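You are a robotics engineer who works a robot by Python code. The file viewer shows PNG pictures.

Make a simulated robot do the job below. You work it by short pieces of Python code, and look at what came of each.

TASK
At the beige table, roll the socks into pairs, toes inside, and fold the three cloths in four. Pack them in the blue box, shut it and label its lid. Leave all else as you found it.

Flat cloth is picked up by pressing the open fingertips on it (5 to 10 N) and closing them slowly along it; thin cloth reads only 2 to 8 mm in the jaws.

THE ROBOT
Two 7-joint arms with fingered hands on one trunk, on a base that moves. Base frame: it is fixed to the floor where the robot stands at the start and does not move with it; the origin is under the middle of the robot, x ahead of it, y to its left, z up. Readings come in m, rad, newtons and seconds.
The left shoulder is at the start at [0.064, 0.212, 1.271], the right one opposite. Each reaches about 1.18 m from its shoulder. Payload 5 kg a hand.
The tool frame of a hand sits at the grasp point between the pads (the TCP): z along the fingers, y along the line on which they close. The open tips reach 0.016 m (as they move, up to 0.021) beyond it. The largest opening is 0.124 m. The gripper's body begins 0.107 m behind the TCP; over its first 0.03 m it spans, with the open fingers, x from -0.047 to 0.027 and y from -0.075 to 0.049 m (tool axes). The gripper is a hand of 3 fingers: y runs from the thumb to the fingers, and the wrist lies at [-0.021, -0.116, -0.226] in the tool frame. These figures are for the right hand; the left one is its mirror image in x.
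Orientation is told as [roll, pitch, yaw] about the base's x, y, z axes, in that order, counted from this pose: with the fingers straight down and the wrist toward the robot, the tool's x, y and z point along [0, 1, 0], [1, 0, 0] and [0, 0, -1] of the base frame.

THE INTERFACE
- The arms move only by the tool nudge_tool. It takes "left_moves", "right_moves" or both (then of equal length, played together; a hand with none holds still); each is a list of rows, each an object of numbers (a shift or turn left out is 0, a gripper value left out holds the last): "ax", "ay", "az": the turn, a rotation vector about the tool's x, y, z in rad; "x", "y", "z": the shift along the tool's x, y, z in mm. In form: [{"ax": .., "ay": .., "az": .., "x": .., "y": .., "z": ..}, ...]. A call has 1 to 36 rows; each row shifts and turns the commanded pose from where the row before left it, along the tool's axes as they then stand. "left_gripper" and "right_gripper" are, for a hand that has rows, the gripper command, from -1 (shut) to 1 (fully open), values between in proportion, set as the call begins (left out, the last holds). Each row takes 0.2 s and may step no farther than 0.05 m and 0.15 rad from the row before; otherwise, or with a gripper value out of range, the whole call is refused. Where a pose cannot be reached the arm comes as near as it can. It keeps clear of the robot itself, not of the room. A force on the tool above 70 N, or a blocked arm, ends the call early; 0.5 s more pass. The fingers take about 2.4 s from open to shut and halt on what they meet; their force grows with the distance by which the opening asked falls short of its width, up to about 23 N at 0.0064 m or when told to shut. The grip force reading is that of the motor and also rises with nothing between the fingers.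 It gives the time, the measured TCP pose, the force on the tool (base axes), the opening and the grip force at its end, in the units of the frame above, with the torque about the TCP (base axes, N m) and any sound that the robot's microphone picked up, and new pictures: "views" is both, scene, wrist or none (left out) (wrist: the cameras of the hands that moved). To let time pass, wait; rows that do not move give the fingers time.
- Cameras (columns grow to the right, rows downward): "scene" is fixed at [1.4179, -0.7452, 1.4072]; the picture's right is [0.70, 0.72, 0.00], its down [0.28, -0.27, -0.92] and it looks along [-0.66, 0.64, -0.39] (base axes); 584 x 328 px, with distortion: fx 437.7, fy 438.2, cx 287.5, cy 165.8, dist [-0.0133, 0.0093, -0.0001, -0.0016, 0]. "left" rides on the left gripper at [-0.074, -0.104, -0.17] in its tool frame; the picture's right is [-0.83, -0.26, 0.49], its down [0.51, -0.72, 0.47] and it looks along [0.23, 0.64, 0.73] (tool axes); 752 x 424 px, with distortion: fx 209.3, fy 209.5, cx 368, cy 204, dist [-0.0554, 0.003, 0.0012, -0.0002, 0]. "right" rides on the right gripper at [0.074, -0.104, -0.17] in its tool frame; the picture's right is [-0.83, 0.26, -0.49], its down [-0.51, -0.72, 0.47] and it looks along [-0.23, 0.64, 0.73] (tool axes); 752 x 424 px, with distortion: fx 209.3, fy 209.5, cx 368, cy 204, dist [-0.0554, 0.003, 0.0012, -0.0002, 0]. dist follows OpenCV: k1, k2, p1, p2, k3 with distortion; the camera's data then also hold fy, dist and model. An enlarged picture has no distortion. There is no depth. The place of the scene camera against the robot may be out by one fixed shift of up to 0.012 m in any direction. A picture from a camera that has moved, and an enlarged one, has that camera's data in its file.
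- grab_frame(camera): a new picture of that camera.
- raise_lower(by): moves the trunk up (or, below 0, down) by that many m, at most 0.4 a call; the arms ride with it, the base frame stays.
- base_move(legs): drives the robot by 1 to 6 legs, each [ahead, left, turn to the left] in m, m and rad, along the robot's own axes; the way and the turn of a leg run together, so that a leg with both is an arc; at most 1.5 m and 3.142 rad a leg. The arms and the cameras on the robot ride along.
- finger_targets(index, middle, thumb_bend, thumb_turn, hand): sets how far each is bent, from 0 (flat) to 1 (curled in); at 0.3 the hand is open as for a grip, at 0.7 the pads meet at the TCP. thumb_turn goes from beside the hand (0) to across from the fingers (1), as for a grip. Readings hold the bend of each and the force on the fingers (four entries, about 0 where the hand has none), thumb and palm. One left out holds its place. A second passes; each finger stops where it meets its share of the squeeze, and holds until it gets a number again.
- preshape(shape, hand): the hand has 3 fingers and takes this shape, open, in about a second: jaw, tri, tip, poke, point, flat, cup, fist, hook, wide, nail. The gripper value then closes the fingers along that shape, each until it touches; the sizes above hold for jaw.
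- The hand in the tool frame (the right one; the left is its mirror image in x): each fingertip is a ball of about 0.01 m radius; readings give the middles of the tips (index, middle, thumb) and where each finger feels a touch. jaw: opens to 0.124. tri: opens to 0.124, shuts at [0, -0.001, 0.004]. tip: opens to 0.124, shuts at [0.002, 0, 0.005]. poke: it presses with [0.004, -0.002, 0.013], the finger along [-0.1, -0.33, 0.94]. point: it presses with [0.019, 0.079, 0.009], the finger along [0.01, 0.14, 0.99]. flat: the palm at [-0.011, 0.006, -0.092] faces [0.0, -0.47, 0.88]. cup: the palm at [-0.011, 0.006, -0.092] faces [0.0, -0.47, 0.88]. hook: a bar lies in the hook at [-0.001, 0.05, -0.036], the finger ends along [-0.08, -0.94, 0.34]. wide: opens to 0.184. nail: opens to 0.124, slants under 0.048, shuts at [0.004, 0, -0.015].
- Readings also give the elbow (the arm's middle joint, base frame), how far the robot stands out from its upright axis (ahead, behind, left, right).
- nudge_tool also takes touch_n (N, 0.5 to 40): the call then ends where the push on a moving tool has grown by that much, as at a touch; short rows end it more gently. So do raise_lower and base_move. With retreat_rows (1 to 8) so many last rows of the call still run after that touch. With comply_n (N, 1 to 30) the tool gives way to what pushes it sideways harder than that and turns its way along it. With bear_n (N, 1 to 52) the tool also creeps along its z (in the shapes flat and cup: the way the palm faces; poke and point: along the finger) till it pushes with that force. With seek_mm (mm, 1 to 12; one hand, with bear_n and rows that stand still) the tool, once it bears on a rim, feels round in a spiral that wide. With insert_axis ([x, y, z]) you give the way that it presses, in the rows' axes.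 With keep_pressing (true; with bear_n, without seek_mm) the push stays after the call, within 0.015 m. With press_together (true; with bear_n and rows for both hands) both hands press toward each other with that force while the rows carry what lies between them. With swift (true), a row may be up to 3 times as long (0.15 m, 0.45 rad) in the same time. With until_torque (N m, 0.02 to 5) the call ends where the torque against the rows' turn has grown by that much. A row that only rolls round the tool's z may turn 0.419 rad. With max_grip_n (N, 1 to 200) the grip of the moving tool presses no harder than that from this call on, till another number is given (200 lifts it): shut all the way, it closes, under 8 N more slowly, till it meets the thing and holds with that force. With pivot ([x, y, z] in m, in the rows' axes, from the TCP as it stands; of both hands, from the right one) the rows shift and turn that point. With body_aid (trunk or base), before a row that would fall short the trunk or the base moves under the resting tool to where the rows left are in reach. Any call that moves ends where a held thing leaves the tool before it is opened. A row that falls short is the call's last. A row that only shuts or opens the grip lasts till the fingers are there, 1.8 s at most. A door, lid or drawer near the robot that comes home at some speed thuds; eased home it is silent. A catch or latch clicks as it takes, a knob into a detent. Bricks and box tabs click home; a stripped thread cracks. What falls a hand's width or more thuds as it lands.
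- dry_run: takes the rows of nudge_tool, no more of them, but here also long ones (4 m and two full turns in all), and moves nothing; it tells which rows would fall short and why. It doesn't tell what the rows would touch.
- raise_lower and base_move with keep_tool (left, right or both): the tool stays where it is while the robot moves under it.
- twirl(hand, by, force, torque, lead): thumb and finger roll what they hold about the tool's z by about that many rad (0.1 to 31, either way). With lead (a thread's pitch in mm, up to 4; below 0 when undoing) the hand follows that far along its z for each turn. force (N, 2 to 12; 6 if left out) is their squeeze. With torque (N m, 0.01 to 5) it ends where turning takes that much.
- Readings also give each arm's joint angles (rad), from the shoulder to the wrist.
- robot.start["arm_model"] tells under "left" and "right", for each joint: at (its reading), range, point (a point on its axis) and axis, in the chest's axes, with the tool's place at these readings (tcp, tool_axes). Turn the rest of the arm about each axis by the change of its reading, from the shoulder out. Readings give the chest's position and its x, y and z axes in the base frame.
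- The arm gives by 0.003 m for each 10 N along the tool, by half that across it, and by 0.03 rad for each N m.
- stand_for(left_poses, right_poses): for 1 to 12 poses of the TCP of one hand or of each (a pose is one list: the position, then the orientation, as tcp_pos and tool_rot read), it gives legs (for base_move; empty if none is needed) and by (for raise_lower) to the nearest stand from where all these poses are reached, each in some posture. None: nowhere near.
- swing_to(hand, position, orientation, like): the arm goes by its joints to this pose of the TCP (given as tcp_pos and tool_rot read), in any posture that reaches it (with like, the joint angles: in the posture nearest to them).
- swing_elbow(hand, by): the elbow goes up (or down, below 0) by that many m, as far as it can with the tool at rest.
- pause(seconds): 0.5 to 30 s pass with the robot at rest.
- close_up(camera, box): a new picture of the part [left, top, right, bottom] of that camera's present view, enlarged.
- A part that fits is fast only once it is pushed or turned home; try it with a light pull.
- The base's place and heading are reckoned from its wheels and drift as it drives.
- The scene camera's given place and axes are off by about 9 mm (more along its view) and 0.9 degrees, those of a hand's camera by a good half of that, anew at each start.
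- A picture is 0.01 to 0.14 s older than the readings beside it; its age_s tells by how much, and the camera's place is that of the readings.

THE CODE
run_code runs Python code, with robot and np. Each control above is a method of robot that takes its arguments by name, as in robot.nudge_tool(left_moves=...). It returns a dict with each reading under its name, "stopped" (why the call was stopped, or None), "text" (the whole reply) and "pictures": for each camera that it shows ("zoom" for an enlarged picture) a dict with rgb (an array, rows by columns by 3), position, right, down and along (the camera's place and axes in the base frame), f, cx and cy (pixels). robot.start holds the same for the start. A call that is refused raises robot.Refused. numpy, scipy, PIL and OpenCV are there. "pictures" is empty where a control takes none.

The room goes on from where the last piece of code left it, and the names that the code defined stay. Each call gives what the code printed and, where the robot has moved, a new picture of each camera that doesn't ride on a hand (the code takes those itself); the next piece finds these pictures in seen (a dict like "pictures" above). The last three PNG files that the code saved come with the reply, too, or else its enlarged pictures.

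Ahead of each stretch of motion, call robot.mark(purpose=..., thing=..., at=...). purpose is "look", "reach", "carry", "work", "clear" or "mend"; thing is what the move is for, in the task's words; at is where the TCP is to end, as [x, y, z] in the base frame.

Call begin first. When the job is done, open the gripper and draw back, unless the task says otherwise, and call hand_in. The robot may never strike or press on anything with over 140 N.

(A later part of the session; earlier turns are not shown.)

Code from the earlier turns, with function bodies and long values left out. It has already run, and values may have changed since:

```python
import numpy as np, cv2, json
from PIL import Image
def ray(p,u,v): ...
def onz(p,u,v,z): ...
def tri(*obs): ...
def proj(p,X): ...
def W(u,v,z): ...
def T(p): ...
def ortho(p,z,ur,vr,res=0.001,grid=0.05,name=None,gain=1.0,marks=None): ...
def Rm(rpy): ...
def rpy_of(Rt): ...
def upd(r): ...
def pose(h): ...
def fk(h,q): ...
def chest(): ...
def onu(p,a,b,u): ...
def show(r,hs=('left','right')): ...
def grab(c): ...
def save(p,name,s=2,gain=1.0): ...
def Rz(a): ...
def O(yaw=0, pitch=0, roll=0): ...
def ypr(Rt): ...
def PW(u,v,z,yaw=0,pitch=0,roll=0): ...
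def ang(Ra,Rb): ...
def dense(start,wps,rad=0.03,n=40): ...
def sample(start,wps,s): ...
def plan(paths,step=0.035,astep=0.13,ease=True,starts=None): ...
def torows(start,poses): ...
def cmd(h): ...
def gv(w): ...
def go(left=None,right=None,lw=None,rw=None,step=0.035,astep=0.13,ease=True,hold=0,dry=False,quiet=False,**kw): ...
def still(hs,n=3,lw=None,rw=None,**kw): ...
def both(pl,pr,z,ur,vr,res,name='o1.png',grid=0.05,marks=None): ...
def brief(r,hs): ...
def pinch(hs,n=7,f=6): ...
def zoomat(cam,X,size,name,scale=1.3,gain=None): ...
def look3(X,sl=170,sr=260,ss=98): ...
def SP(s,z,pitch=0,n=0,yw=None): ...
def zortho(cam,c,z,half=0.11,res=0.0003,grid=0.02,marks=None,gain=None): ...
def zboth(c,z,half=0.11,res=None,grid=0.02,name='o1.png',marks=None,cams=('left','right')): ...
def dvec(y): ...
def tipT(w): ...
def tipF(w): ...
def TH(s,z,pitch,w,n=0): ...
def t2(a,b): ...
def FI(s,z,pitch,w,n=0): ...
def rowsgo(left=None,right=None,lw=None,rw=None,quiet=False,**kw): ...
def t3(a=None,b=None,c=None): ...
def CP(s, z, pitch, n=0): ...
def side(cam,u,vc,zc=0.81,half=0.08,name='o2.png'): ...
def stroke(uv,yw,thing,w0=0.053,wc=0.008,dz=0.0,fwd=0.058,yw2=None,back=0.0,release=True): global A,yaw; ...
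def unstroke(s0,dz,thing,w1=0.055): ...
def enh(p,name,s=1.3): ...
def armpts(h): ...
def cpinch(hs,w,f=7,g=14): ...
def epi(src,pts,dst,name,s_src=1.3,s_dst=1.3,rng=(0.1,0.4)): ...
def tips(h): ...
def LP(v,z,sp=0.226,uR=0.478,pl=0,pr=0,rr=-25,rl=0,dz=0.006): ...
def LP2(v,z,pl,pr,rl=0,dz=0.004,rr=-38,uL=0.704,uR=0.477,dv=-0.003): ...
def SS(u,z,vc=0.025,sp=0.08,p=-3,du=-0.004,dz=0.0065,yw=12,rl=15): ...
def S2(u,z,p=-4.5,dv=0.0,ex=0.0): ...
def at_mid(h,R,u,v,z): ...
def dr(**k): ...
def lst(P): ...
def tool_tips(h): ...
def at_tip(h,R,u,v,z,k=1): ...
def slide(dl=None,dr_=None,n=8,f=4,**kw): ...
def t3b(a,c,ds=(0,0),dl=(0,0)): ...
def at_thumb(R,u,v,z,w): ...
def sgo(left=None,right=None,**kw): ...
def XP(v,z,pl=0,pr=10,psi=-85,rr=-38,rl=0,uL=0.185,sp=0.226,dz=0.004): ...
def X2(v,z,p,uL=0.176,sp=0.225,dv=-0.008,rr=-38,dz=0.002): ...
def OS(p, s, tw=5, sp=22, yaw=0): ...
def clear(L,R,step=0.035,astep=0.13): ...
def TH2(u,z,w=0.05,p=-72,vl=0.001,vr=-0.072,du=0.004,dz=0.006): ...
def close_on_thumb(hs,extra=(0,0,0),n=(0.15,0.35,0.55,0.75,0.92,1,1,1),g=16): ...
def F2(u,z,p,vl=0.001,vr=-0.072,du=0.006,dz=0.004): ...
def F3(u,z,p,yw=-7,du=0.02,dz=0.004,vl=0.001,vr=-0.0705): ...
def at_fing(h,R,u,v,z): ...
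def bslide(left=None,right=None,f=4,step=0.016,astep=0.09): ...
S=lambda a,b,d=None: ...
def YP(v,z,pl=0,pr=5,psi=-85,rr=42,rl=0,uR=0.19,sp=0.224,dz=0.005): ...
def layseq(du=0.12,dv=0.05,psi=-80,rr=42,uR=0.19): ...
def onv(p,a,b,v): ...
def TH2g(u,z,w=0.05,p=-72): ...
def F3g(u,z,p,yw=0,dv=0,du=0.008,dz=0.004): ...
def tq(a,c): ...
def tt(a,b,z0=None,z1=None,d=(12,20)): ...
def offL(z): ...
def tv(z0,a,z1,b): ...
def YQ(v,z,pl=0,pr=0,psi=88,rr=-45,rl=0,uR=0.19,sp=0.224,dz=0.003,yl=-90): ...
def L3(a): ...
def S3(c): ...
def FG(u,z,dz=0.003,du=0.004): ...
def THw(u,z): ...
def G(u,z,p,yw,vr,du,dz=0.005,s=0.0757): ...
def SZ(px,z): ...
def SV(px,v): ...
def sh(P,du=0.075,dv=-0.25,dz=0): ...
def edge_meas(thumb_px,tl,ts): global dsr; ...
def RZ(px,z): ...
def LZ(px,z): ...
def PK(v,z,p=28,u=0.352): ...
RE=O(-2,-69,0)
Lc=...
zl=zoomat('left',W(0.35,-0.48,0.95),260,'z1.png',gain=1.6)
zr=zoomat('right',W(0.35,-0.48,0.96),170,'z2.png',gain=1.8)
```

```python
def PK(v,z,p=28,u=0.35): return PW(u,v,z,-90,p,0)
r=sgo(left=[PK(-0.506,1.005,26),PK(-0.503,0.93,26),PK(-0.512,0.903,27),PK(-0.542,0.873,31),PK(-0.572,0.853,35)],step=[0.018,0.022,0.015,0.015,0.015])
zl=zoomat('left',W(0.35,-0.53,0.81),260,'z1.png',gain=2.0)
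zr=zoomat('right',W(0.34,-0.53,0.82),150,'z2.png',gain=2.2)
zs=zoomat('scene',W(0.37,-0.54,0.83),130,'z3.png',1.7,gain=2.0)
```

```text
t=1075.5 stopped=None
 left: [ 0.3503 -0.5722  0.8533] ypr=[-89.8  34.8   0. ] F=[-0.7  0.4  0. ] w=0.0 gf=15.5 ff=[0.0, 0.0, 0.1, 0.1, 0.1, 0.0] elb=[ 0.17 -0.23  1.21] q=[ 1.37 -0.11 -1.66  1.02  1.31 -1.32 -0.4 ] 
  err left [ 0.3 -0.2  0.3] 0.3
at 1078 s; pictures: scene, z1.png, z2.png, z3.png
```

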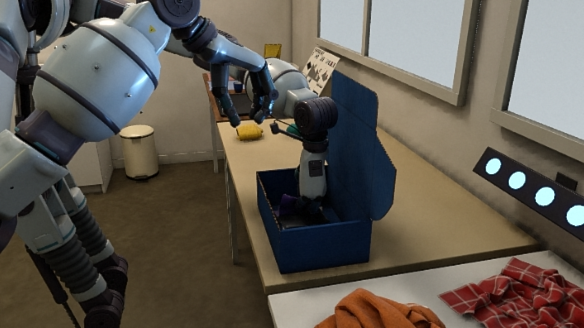

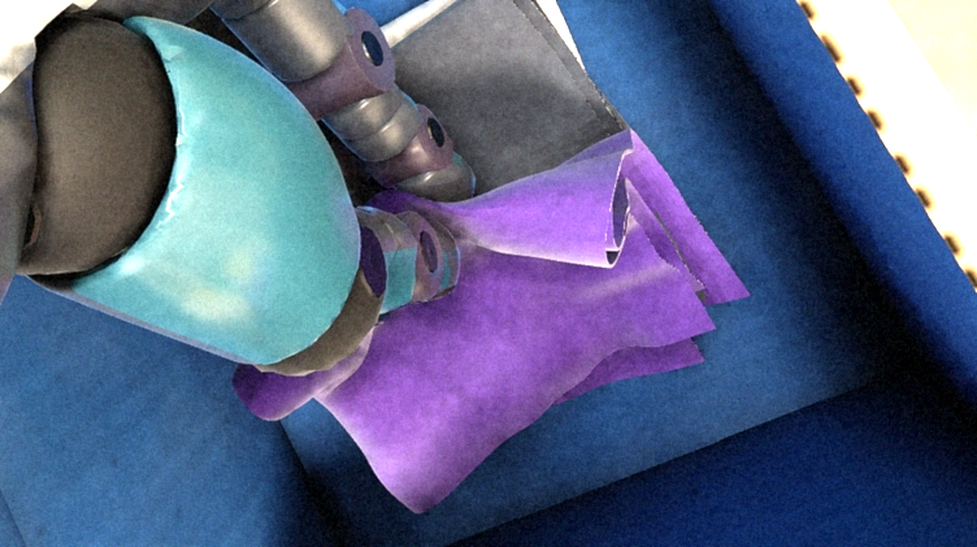

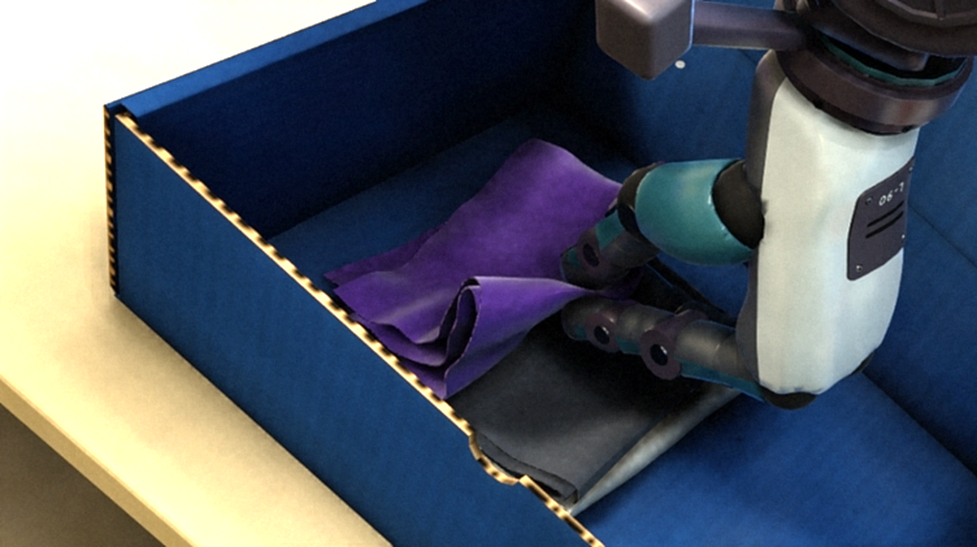

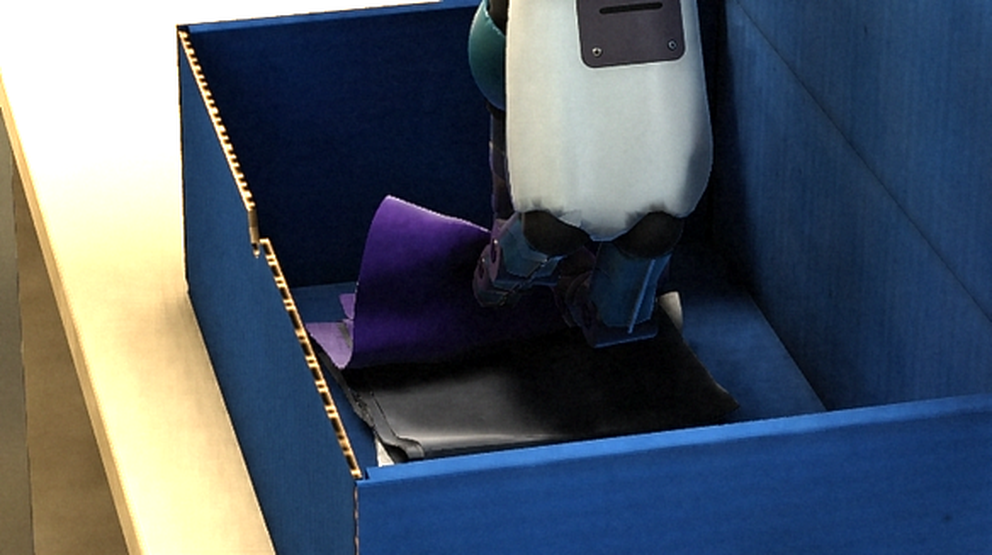

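```python
r=sgo(left=[PK(-0.586,0.843,41),PK(-0.598,0.836,47)],step=0.01,astep=0.08)
zl=zoomat('left',W(0.35,-0.54,0.81),260,'z1.png',gain=2.0)
zr=zoomat('right',W(0.34,-0.54,0.82),150,'z2.png',gain=2.2)
```

```text
t=1083.4 stopped=None
 left: [ 0.3502 -0.5972  0.8362] ypr=[-90.1  47.1   0.4] F=[-1.1  0.3  0.3] w=0.0 gf=16.0 ff=[0.0, 0.1, 0.0, 0.1, 0.0, 0.1] elb=[ 0.13 -0.33  1.2 ] q=[ 1.33 -0.34 -1.68  0.68  1.23 -1.45 -0.49] 
  err left [0.2 0.8 0.2] 0.5
at 1085 s; pictures: scene, z1.png, z2.png
```

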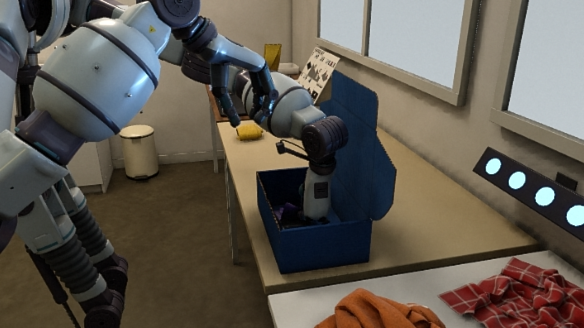

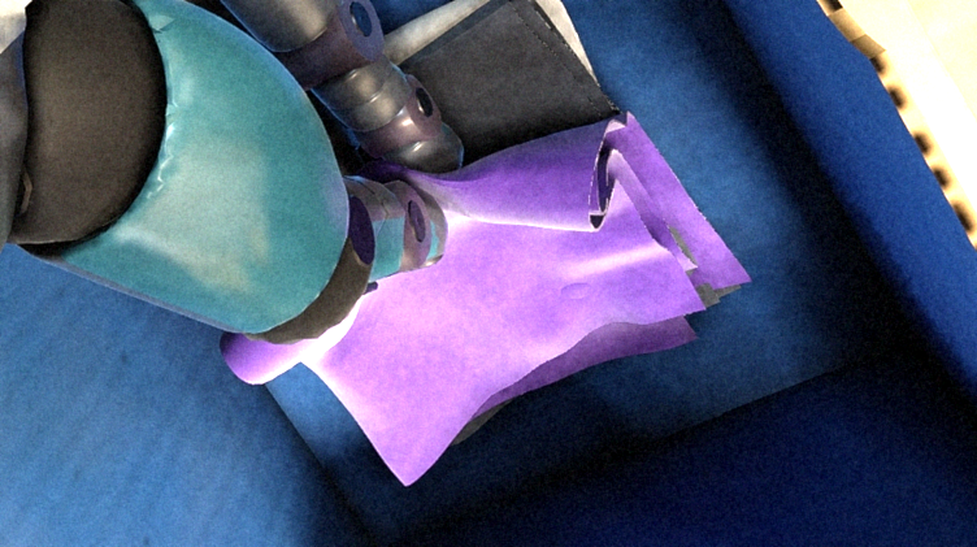

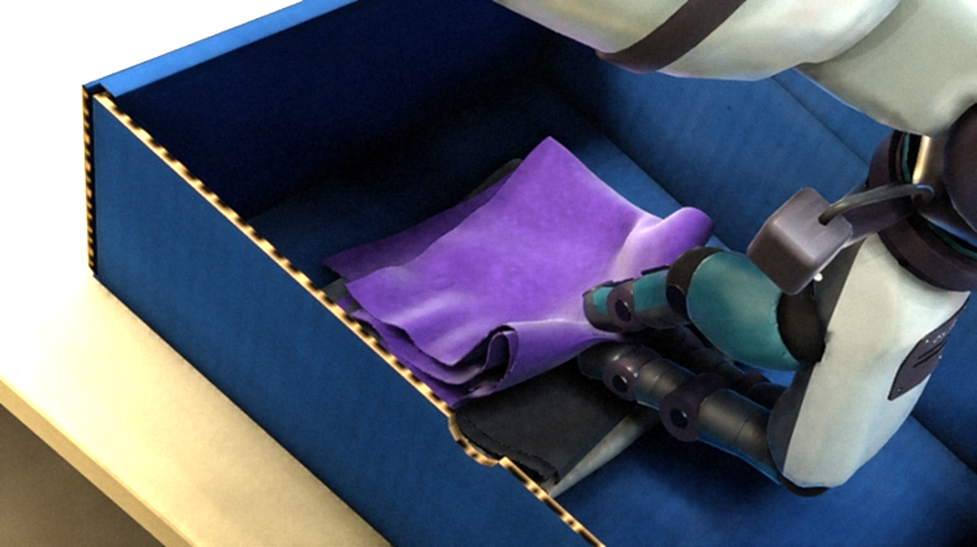

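```python
print(T(pose('left')[0]))
robot.mark(purpose='clear',thing='purple cloth',at=list(W(0.325,-0.55,0.965)))
still(['left'],2,lw=0.024)
r=sgo(left=[PK(-0.616,0.835,43),PK(-0.635,0.848,35),PK(-0.625,0.90,22),PW(0.315,-0.55,0.97,-78,6,0)],step=[0.014,0.016,0.025,0.03])
Image.fromarray(zortho('left',(0.355,-0.55),0.805,0.12,0.00033,gain=2.0)).save('o1.png')
zr=zoomat('right',W(0.34,-0.55,0.81),150,'z2.png',gain=2.2)
zs=zoomat('scene',W(0.37,-0.55,0.82),130,'z3.png',1.7,gain=2.0)
```

```text
[ 0.3502 -0.5972  0.8362]
t=1086.8 stopped=None
 left: [ 0.3502 -0.5975  0.836 ] ypr=[-90.1  47.    0.5] F=[-0.8  0.2  0.1] w=0.0248 gf=0.1 ff=[0.1, 0.0, 0.1, 0.1, 0.0, 0.0] elb=[ 0.13 -0.33  1.2 ] q=[ 1.33 -0.34 -1.68  0.68  1.23 -1.45 -0.49] 
t=1090.3 stopped=None
 left: [ 0.3148 -0.5496  0.9702] ypr=[-78.    6.2   0. ] F=[-0.3  0.2 -0.1] w=0.0248 gf=0.0 ff=[0.1, 0.0, 0.1, 0.0, 0.0, 0.0] elb=[ 0.16 -0.04  1.19] q=[ 1.29  0.27 -1.38  1.61  1.21 -1.12 -0.09] 
  err left [-0.2  0.4  0.2] 0.2
at 1090 s; pictures: scene, o1.png, z2.png, z3.png
```

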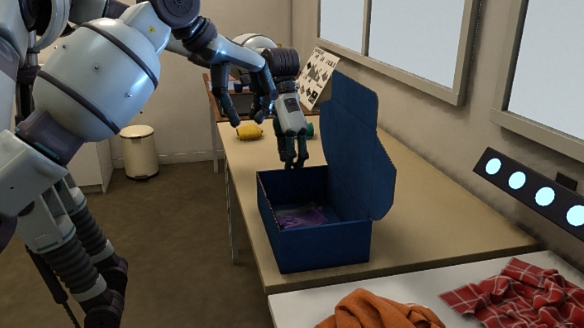

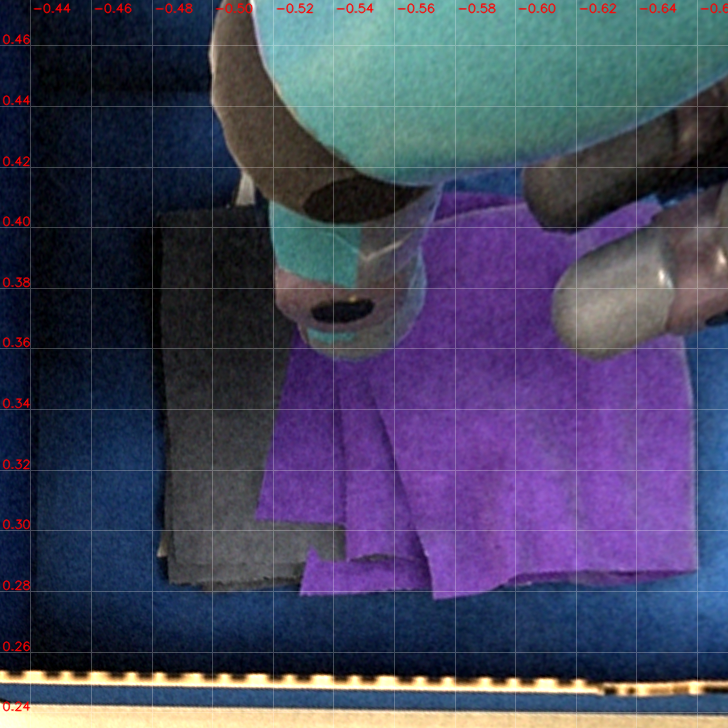

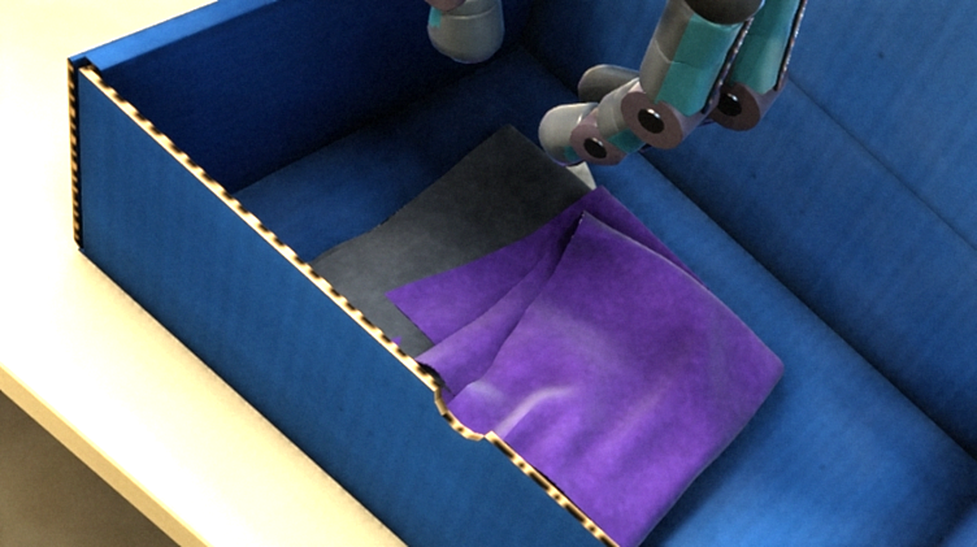

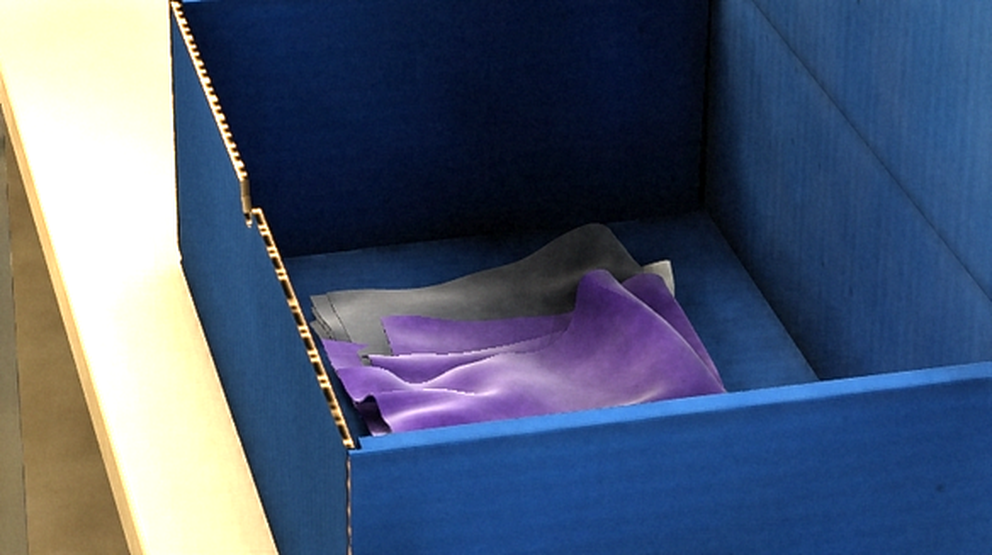

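```python
zl=zoomat('left',W(0.295,-0.575,0.805),80,'z1.png',gain=2.2)
zr=zoomat('right',W(0.30,-0.57,0.81),64,'z2.png',gain=2.6)
zs=zoomat('scene',W(0.315,-0.56,0.81),60,'z3.png',1.7,gain=2.4)
```

```text
at 1090 s; pictures: z1.png, z2.png, z3.png
```

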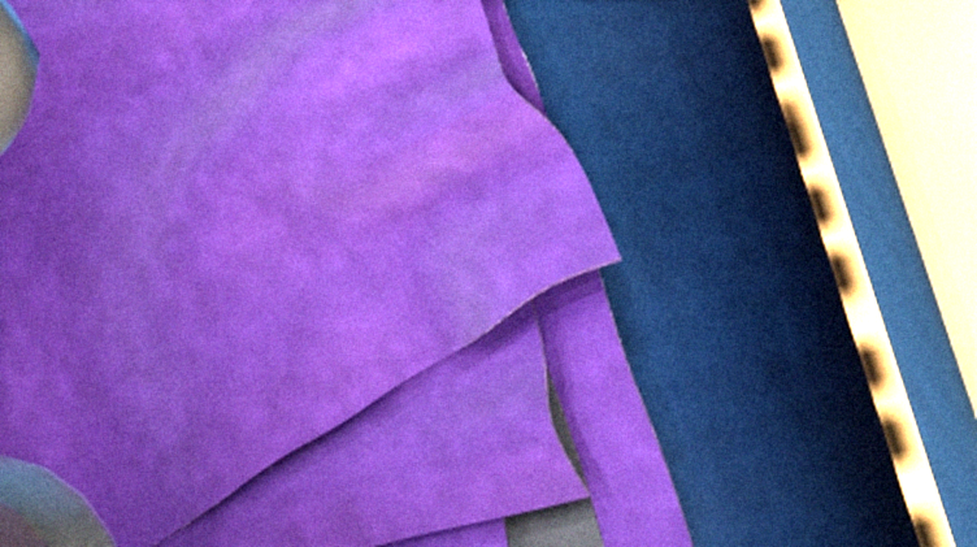

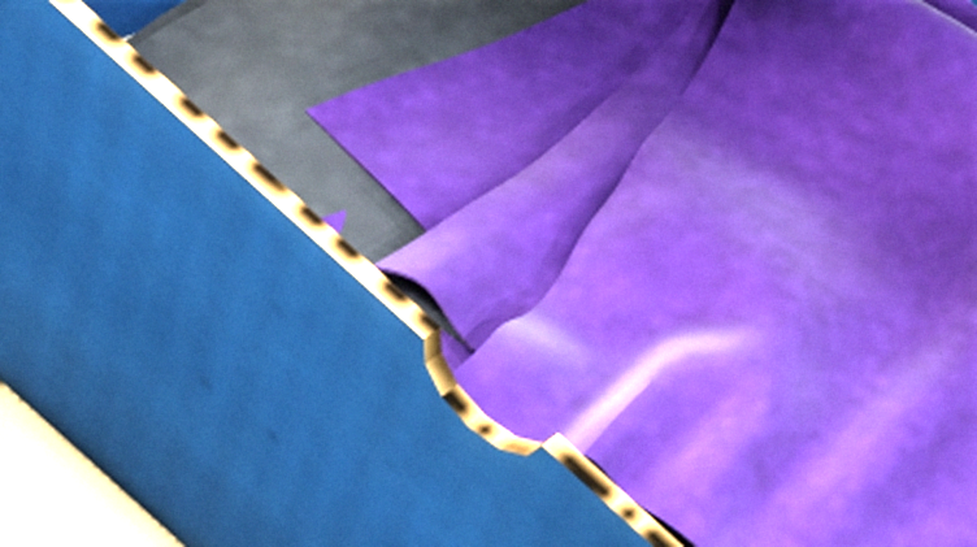

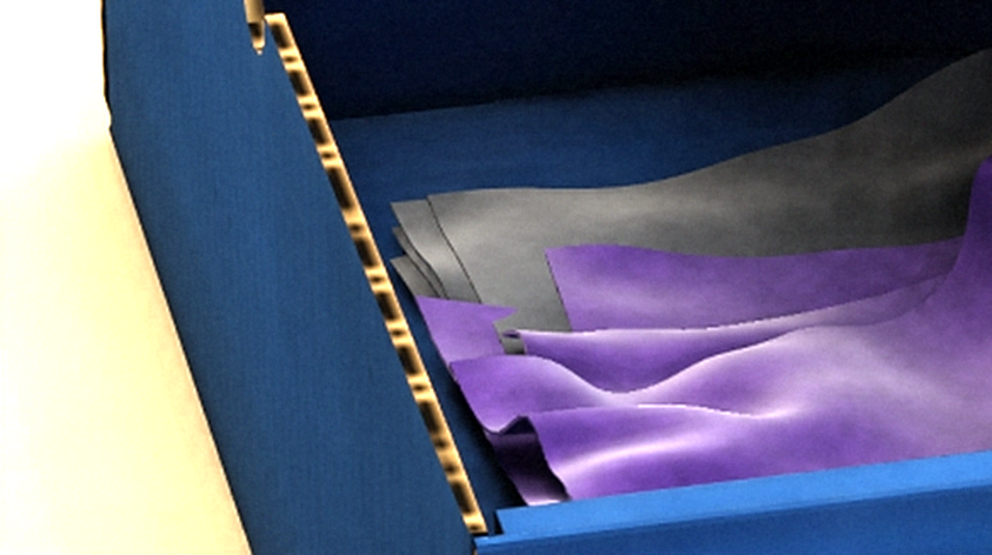

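```python
l2=t2(L3((506,518)),(425,232)); print('L2 edge under L3 (L,R)',l2)
ridge=t2(L3((540,297)),(510,322)); print('end-edge hump (L,R)',ridge)
# scene offset from the L2 corner seen by right cam and scene
o,d=ray(zr,308/1.3,109/1.3); Xc=o+d*(0.803-o[2])/d[2]; print('L2 corner',T(Xc)); print(proj(zs,[Xc])*1.7)
dsr=np.array([546,249])-proj(zs,[Xc])[0]*1.7; print(dsr)
for nm,a,c in [('L4 corner',(621,261),(450,365)),('hump',(540,297),(520,357)),('valley',(470,345),(625,392)),('near edge valley',(575,160),(497,432)),('ridge',(505,80),(527,417)),('L3 corner',(588,497),(497,337))]:
    print(nm,t3(L3(a),None,S3(c)))
print('wall',LZ((800,130),0.896))
```

```text
L2 edge under L3 (L,R) (array([ 0.3017, -0.5558,  0.8077]), [0.0035, 0.0035])
end-edge hump (L,R) (array([ 0.2889, -0.5804,  0.8235]), [0.0008, 0.0008])
L2 corner [ 0.3035 -0.5237  0.803 ]
[[383.9136 237.3633]]
[162.0864  11.6367]
L4 corner (array([ 0.2767, -0.584 ,  0.8178]), [0.0022, 0.0022])
hump (array([ 0.2887, -0.5825,  0.8169]), [0.0022, 0.0022])
valley (array([ 0.3042, -0.5819,  0.8072]), [0.0, 0.0])
near edge valley (array([ 0.2803, -0.6007,  0.814 ]), [0.0015, 0.0015])
ridge (array([ 0.2841, -0.6115,  0.8227]), [0.0026, 0.0026])
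L3 corner (array([ 0.2906, -0.5575,  0.8068]), [0.0029, 0.0029])
wall [ 0.2451 -0.568   0.896 ]
at 1090 s; pictures: none, as the robot has not moved
```

```python
RP=O(-88,3,-11)
print(tool_tips('left'))
def PF(u,v,z): return at_fing('left',RP,u,v,z)
P=PF(0.293,-0.603,0.835)
print([T(P[0]+P[1]@np.array(a)).round(3) for a in list(tool_tips('left'))+[[-0.031,-0.05,-0.07],[-0.031,0.04,-0.06],[-0.074,-0.104,-0.17]]])
robot.mark(purpose='mend',thing='purple cloth',at=list(PF(0.293,-0.603,0.817)[0]))
r=sgo(left=[PF(0.305,-0.595,0.90),PF(0.294,-0.603,0.842)],step=0.02)
zl=zoomat('left',W(0.29,-0.585,0.82),110,'z1.png',gain=2.4)
zs=zoomat('scene',W(0.315,-0.57,0.82),70,'z3.png',1.7,gain=2.6)
print(tips('left'))
```

```text
[[-0.0081  0.022   0.0048]
 [ 0.0157  0.0221  0.0047]
 [ 0.     -0.0234  0.0037]]
[array([ 0.281, -0.603,  0.837]), array([ 0.305, -0.603,  0.833]), array([ 0.288, -0.558,  0.839]), array([ 0.271, -0.536,  0.919]), array([ 0.272, -0.625,  0.904]), array([ 0.246, -0.488,  1.028])]
t=1092.8 stopped=None
 left: [ 0.2902 -0.5824  0.8482] ypr=[-87.7   2.9 -10.9] F=[-0.4 -0.3 -0.1] w=0.0248 gf=0.0 ff=[0.0, 0.1, 0.1, 0.0, 0.0, 0.0] elb=[ 0.13 -0.09  1.12] q=[ 1.14  0.17 -1.38  1.33  1.43 -1.04 -0.47] 
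  err left [-0.2 -1.  -0.3] 0.4
[[ 0.2823 -0.6045  0.8439]
 [ 0.3056 -0.6035  0.8395]
 [ 0.2886 -0.5589  0.8457]]
at 1093 s; pictures: scene, z1.png, z3.png
```

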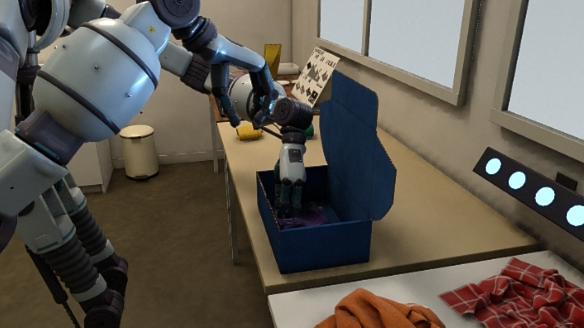

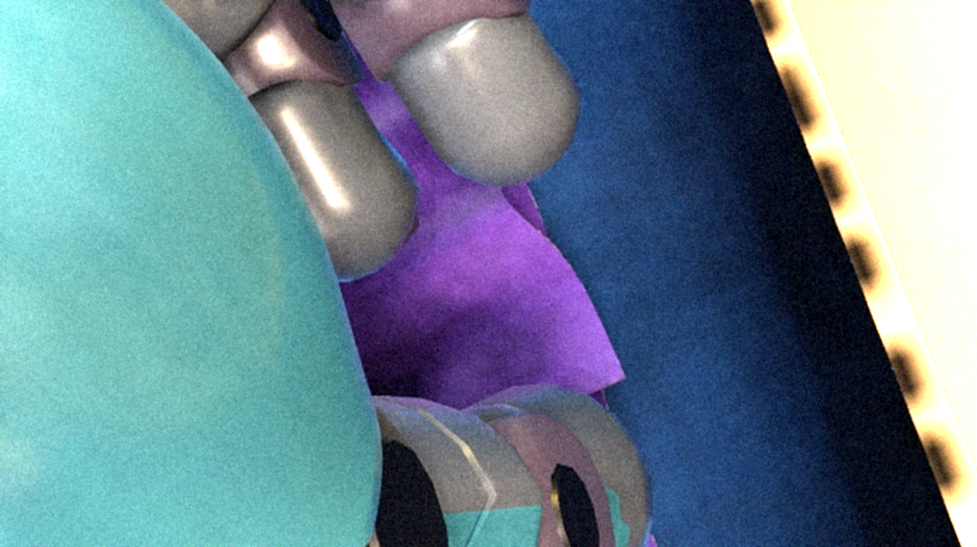

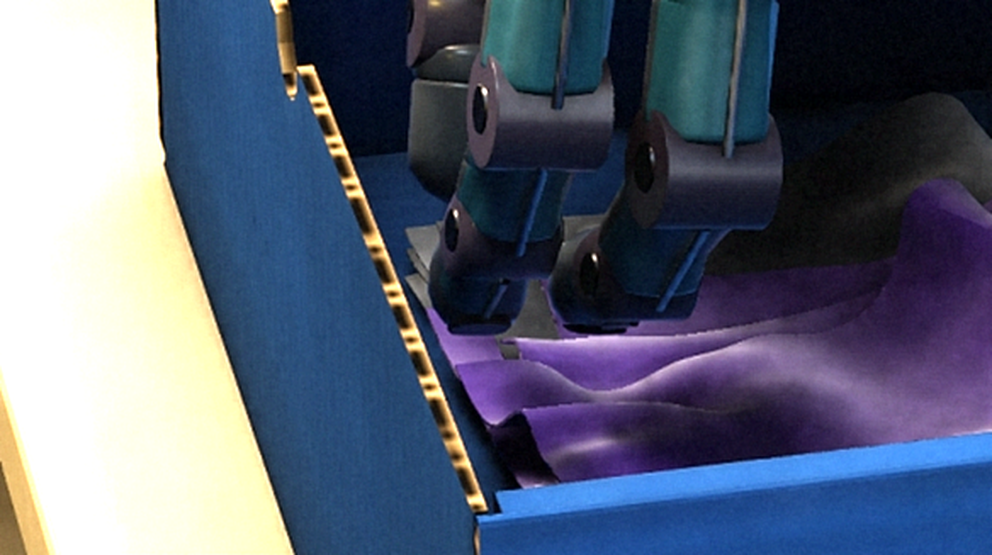

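```python
pr_=proj(zs,[W(*t) for t in tips('left')])*1.7; print(pr_.round(0), ((proj(zl,[W(*t) for t in tips('left')])+offL(zl))*1.3).round(0))
dsr=np.array([477,290])-pr_[0]
print('corner',t3(L3((624,378)),None,S3((457,365))),'ridge',t3(L3((503,195)),None,S3((525,408))),'valley',t3(L3((570,270)),None,S3((495,425))))
r=go(left=[PF(0.294,-0.6025,0.812)],step=0.003,touch_n=1.2,ease=False)
print(tips('left'))
zl=zoomat('left',W(0.29,-0.582,0.82),100,'z1.png',gain=2.4)
zs=zoomat('scene',W(0.315,-0.57,0.82),70,'z3.png',1.7,gain=2.6)
zr=zoomat('right',W(0.29,-0.575,0.82),64,'z2.png',gain=2.6)
```

```text
[[377. 281.]
 [499. 284.]
 [360. 156.]] [[491. 115.]
 [334. 205.]
 [531. 481.]]
corner (array([ 0.282 , -0.5794,  0.8137]), [0.0012, 0.0012]) ridge (array([ 0.2895, -0.6074,  0.819 ]), [0.001, 0.001]) valley (array([ 0.2854, -0.5978,  0.8104]), [0.0013, 0.0013])
t=1095.3 stopped=None
 left: [ 0.2906 -0.5814  0.8193] ypr=[-88.1   2.9 -10.9] F=[ 0.3 -0.1  0.1] w=0.0248 gf=0.1 ff=[0.0, 0.1, 0.0, 0.1, 0.0, 0.1] elb=[ 0.13 -0.1   1.11] q=[ 1.12  0.16 -1.39  1.28  1.44 -1.02 -0.52] 
  err left [ 0.2 -0.5  0.8] 0.2
[[ 0.2824 -0.6035  0.815 ]
 [ 0.3058 -0.6026  0.8106]
 [ 0.2891 -0.5579  0.8168]]
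at 1095 s; pictures: scene, z1.png, z3.png, z2.png
```

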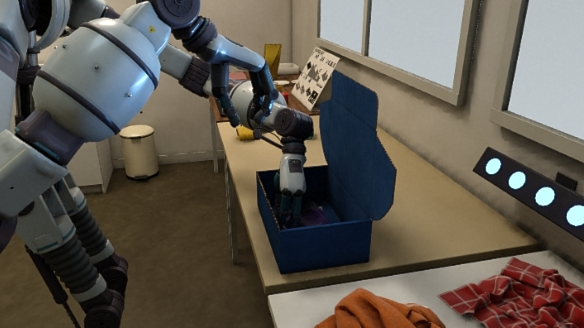

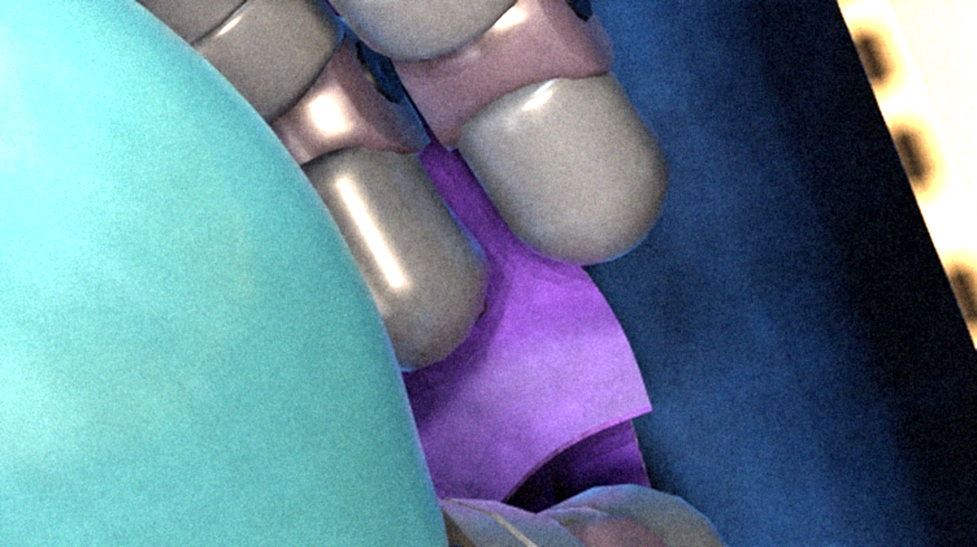

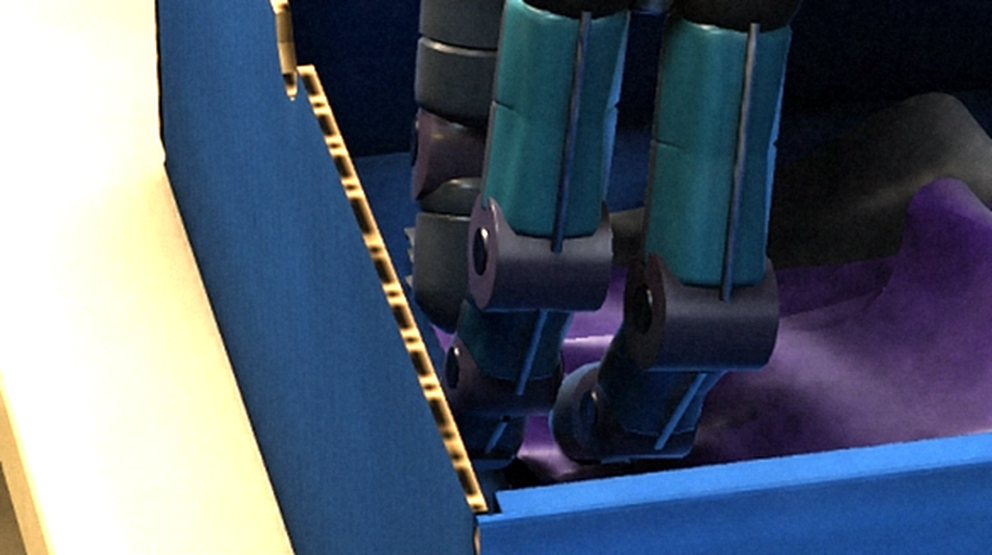

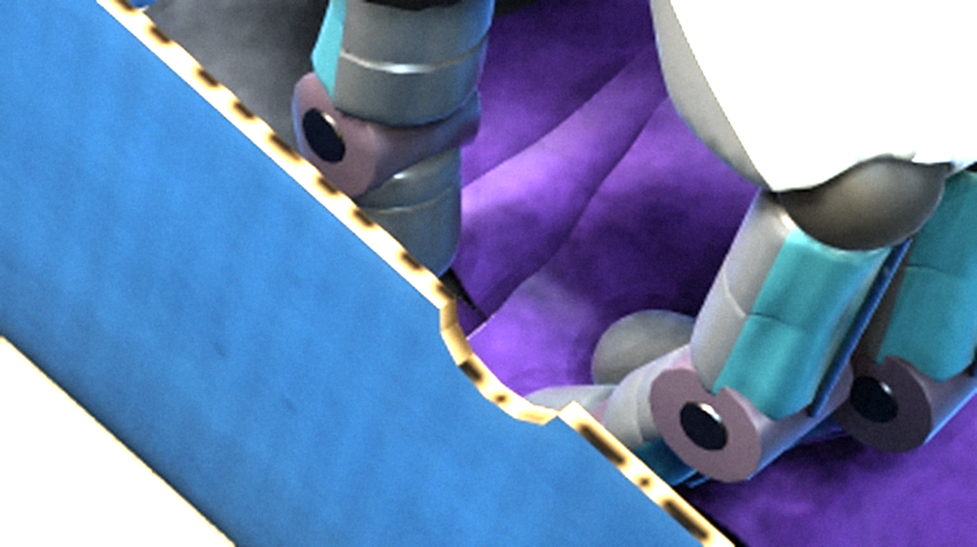

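```python
RP=O(-88,-4,-9)
r=go(left=[PF(0.2945,-0.603,0.8075)],step=0.002,astep=0.03,touch_n=1.5,ease=False)
print(tips('left'))
zl=zoomat('left',W(0.29,-0.582,0.812),100,'z1.png',gain=2.4)
zr=zoomat('right',W(0.29,-0.575,0.82),64,'z2.png',gain=2.6)
```

```text
t=1096.7 stopped=None
 left: [ 0.2908 -0.5805  0.8119] ypr=[-88.2  -3.7  -9.1] F=[-0.1  0.2  1.4] w=0.0248 gf=0.1 ff=[0.0, 0.0, 0.0, 0.0, 0.0, 0.0] elb=[ 0.11 -0.08  1.09] q=[ 1.06  0.2  -1.35  1.32  1.46 -0.93 -0.62] 
  err left [0.1 0.2 0.7] 0.4
[[ 0.2827 -0.603   0.8099]
 [ 0.3052 -0.6015  0.806 ]
 [ 0.2895 -0.5575  0.8067]]
at 1097 s; pictures: scene, z1.png, z2.png
```

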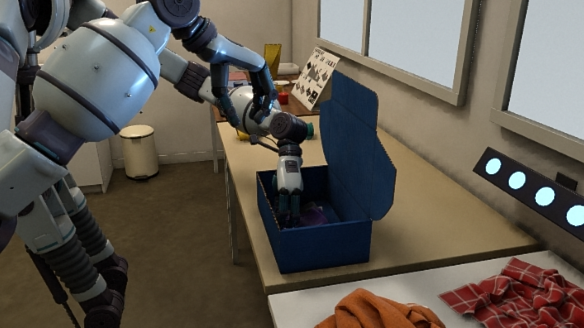

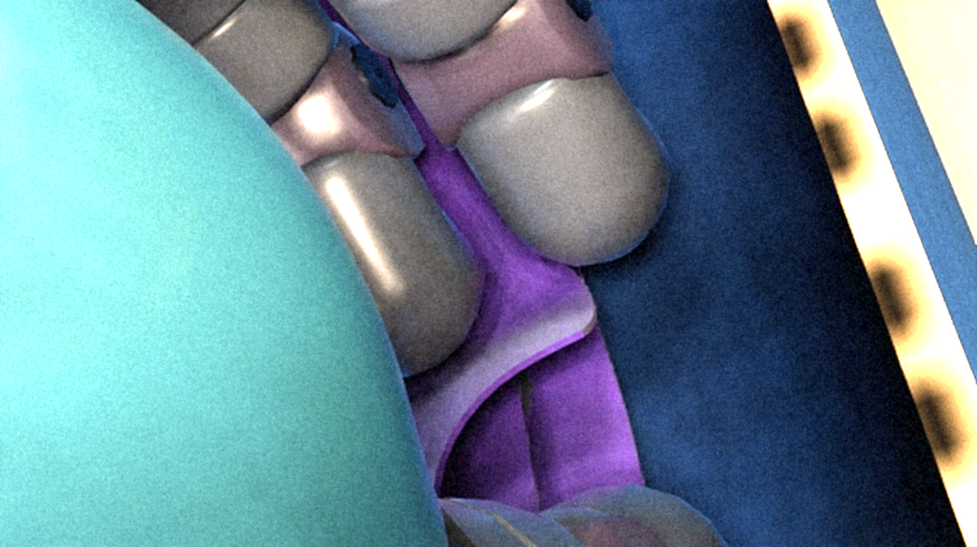

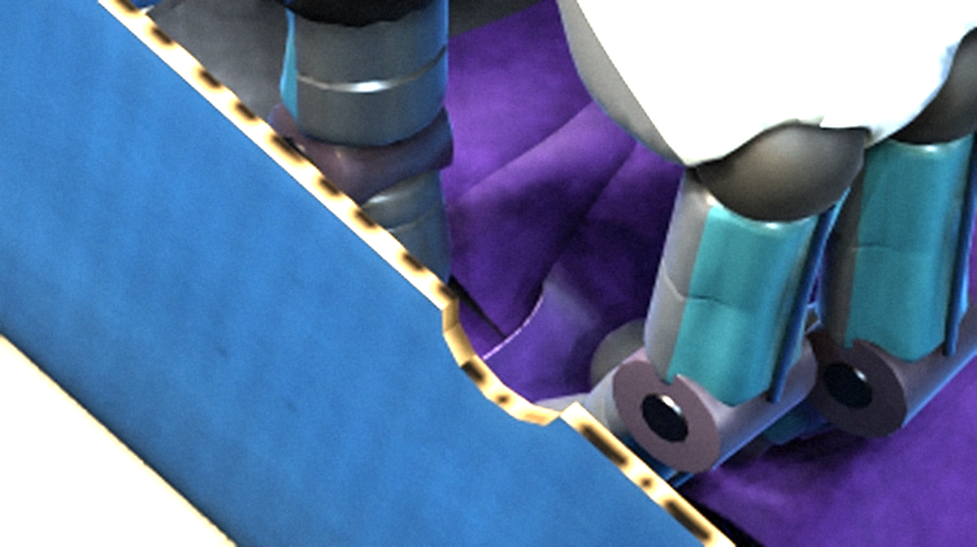

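```python
f0=np.array([W(*t) for t in tips('left')[:2]]).mean(0)
RP2=O(-88,1.5,-9)
tt_=tool_tips('left')[:2].mean(0)
def PFc(y,dz=0): return (f0+np.array([0,0,dz])-RP2@np.array([tt_[0],y,tt_[2]]),RP2)
go(left=[PFc(tt_[1])],astep=0.05,ease=False,quiet=True)
rowsgo(left=[PFc(y,dz) for y,dz in [(0.019,0),(0.014,0),(0.010,0.0005),(0.008,0.001),(0.008,0.0015),(0.008,0.002),(0.008,0.002),(0.008,0.002)]],lw=0.0,max_grip_n=16)
print(tips('left'))
zl=zoomat('left',pose('left')[0],100,'z1.png',gain=2.4)
```

```text
t=1099.8 stopped=None
 left: [ 0.2909 -0.5945  0.8153] ypr=[-88.2   1.7  -9. ] F=[0.1 0.3 0.1] w=0.0 gf=15.9 ff=[0.1, 0.1, 0.0, 0.0, 0.0, 0.1] elb=[ 0.12 -0.1   1.1 ] q=[ 1.1   0.14 -1.39  1.28  1.4  -0.99 -0.53] 
[[ 0.2815 -0.5975  0.813 ]
 [ 0.3041 -0.5974  0.8078]
 [ 0.2899 -0.5882  0.812 ]]
at 1100 s; pictures: scene, z1.png
```

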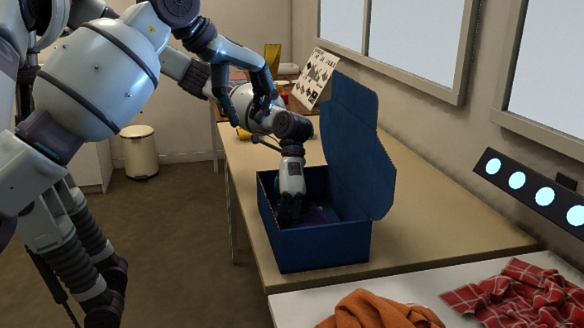

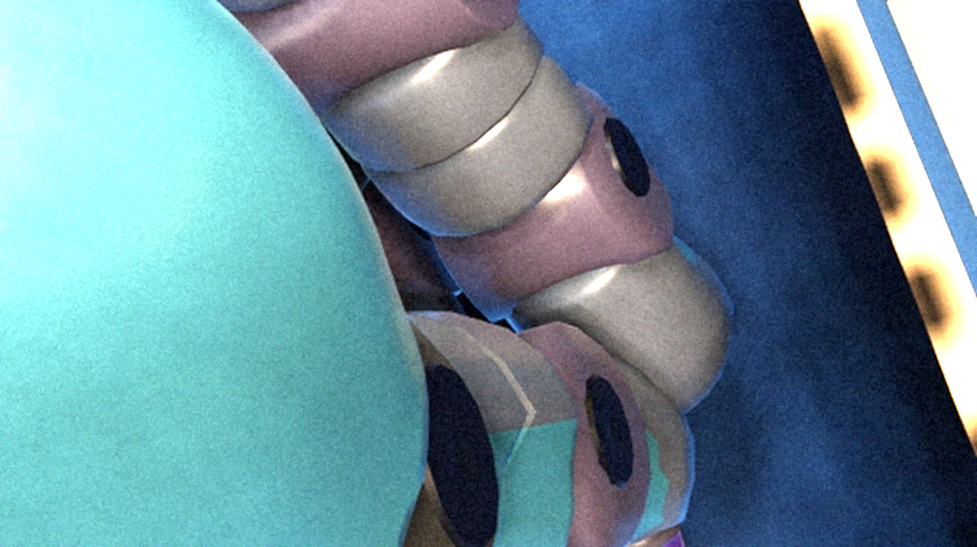

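```python
sgo(left=[PW(0.30,-0.597,0.845,-88,1,-8),PW(0.315,-0.603,0.885,-88,0,-5)],step=0.015)
zl=zoomat('left',pose('left')[0]+np.array([0,0,-0.02]),160,'z1.png',gain=2.4)
zs=zoomat('scene',W(0.335,-0.59,0.85),110,'z3.png',1.7,gain=2.6)
zr=zoomat('right',W(0.32,-0.59,0.85),120,'z2.png',gain=2.6)
```

```text
t=1101.4 stopped=None
 left: [ 0.3151 -0.6028  0.8849] ypr=[-87.9   0.1  -5.2] F=[-0.1  0.2 -0.1] w=0.0 gf=16.0 ff=[0.0, 0.0, 0.1, 0.0, 0.1, 0.0] elb=[ 0.14 -0.1   1.13] q=[ 1.18  0.16 -1.36  1.36  1.38 -1.   -0.47] 
  err left [ 0.1  0.2 -0.1] 0.2
at 1102 s; pictures: scene, z1.png, z3.png, z2.png
```

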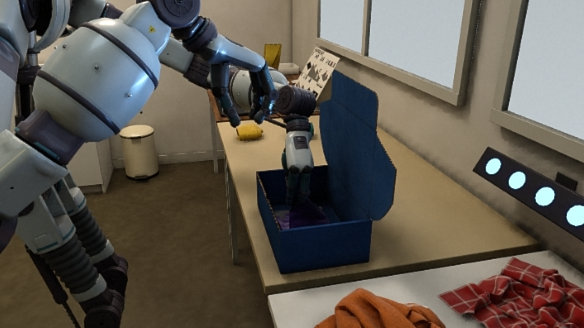

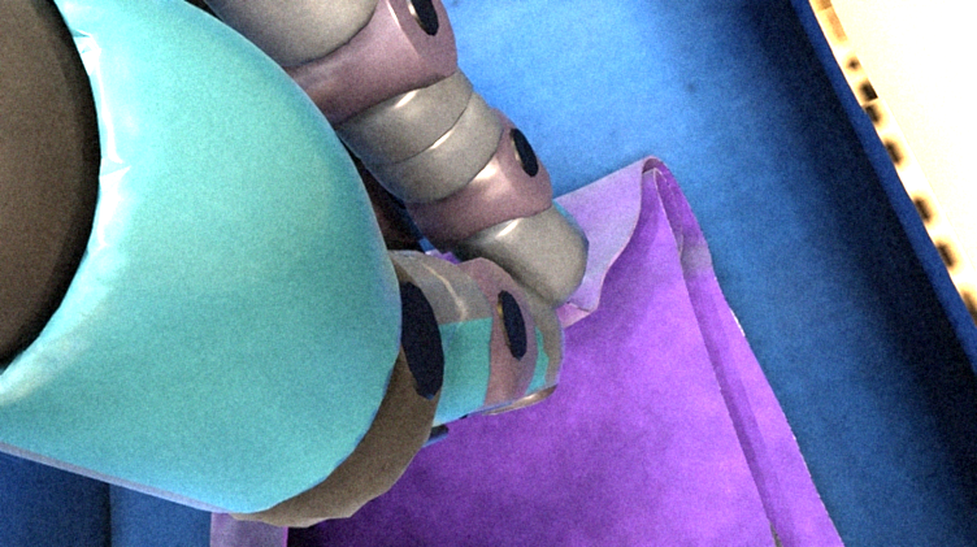

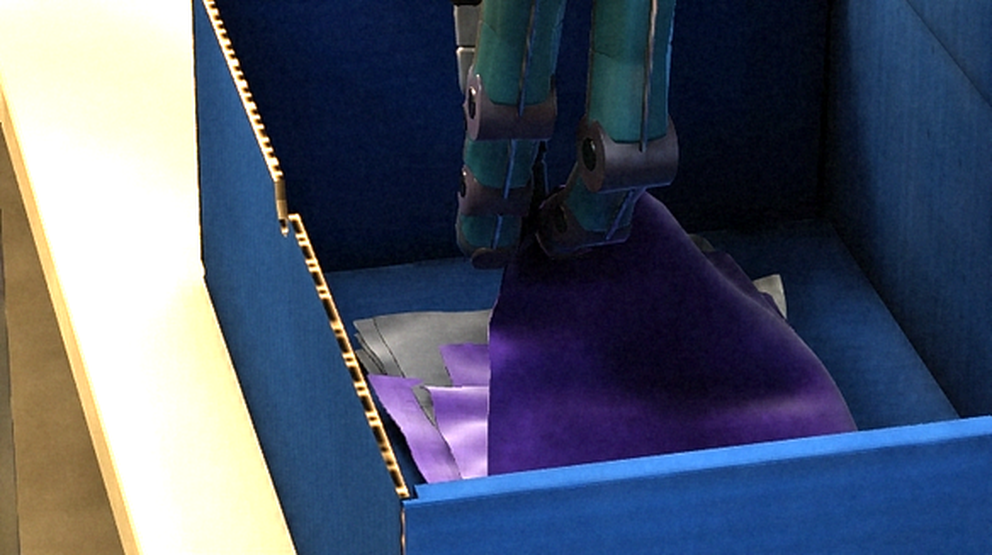

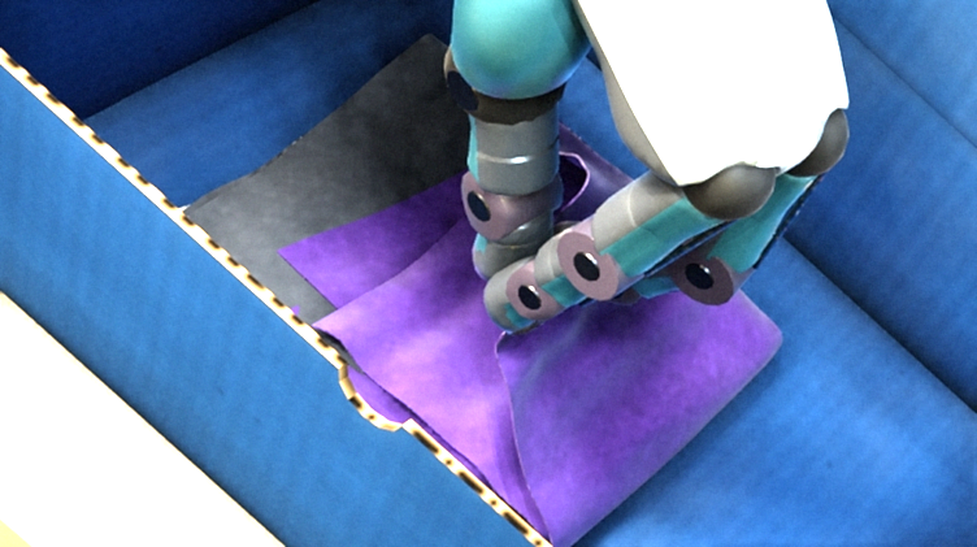

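```python
Lp=[PW(0.335,-0.62,0.97,-88,0,0),PW(0.345,-0.615,1.10,-88,-5,0),PW(0.345,-0.60,1.20,-88,-10,0),PW(0.34,-0.56,1.27,-88,-15,0)]
print(clear(Lp,[pose('right')]*4))
r=sgo(left=Lp,step=0.022)
zr=zoomat('right',W(0.34,-0.55,0.82),170,'z2.png',gain=2.2)
zs=zoomat('scene',W(0.36,-0.56,1.02),420,'z3.png',1.7,gain=2.0)
```

```text
[np.float64(0.26), np.float64(0.244), np.float64(0.23), np.float64(0.216), np.float64(0.206), np.float64(0.194), np.float64(0.184), np.float64(0.182), np.float64(0.185), np.float64(0.195), np.float64(0.214), np.float64(0.23), np.float64(0.239)]
t=1106.1 stopped=None
 left: [ 0.3379 -0.5587  1.27  ] ypr=[-88.1 -15.2   0.4] F=[ 0.6  0.6 -0.3] w=0.0 gf=15.7 ff=[0.0, 0.0, 0.0, 0.1, 0.1, 0.0] elb=[ 0.18 -0.02  1.27] q=[ 1.46  0.31 -1.04  1.66  1.6  -1.15 -0.31] 
  err left [-2.1  1.3  0. ] 0.4
at 1108 s; pictures: scene, z2.png, z3.png
```

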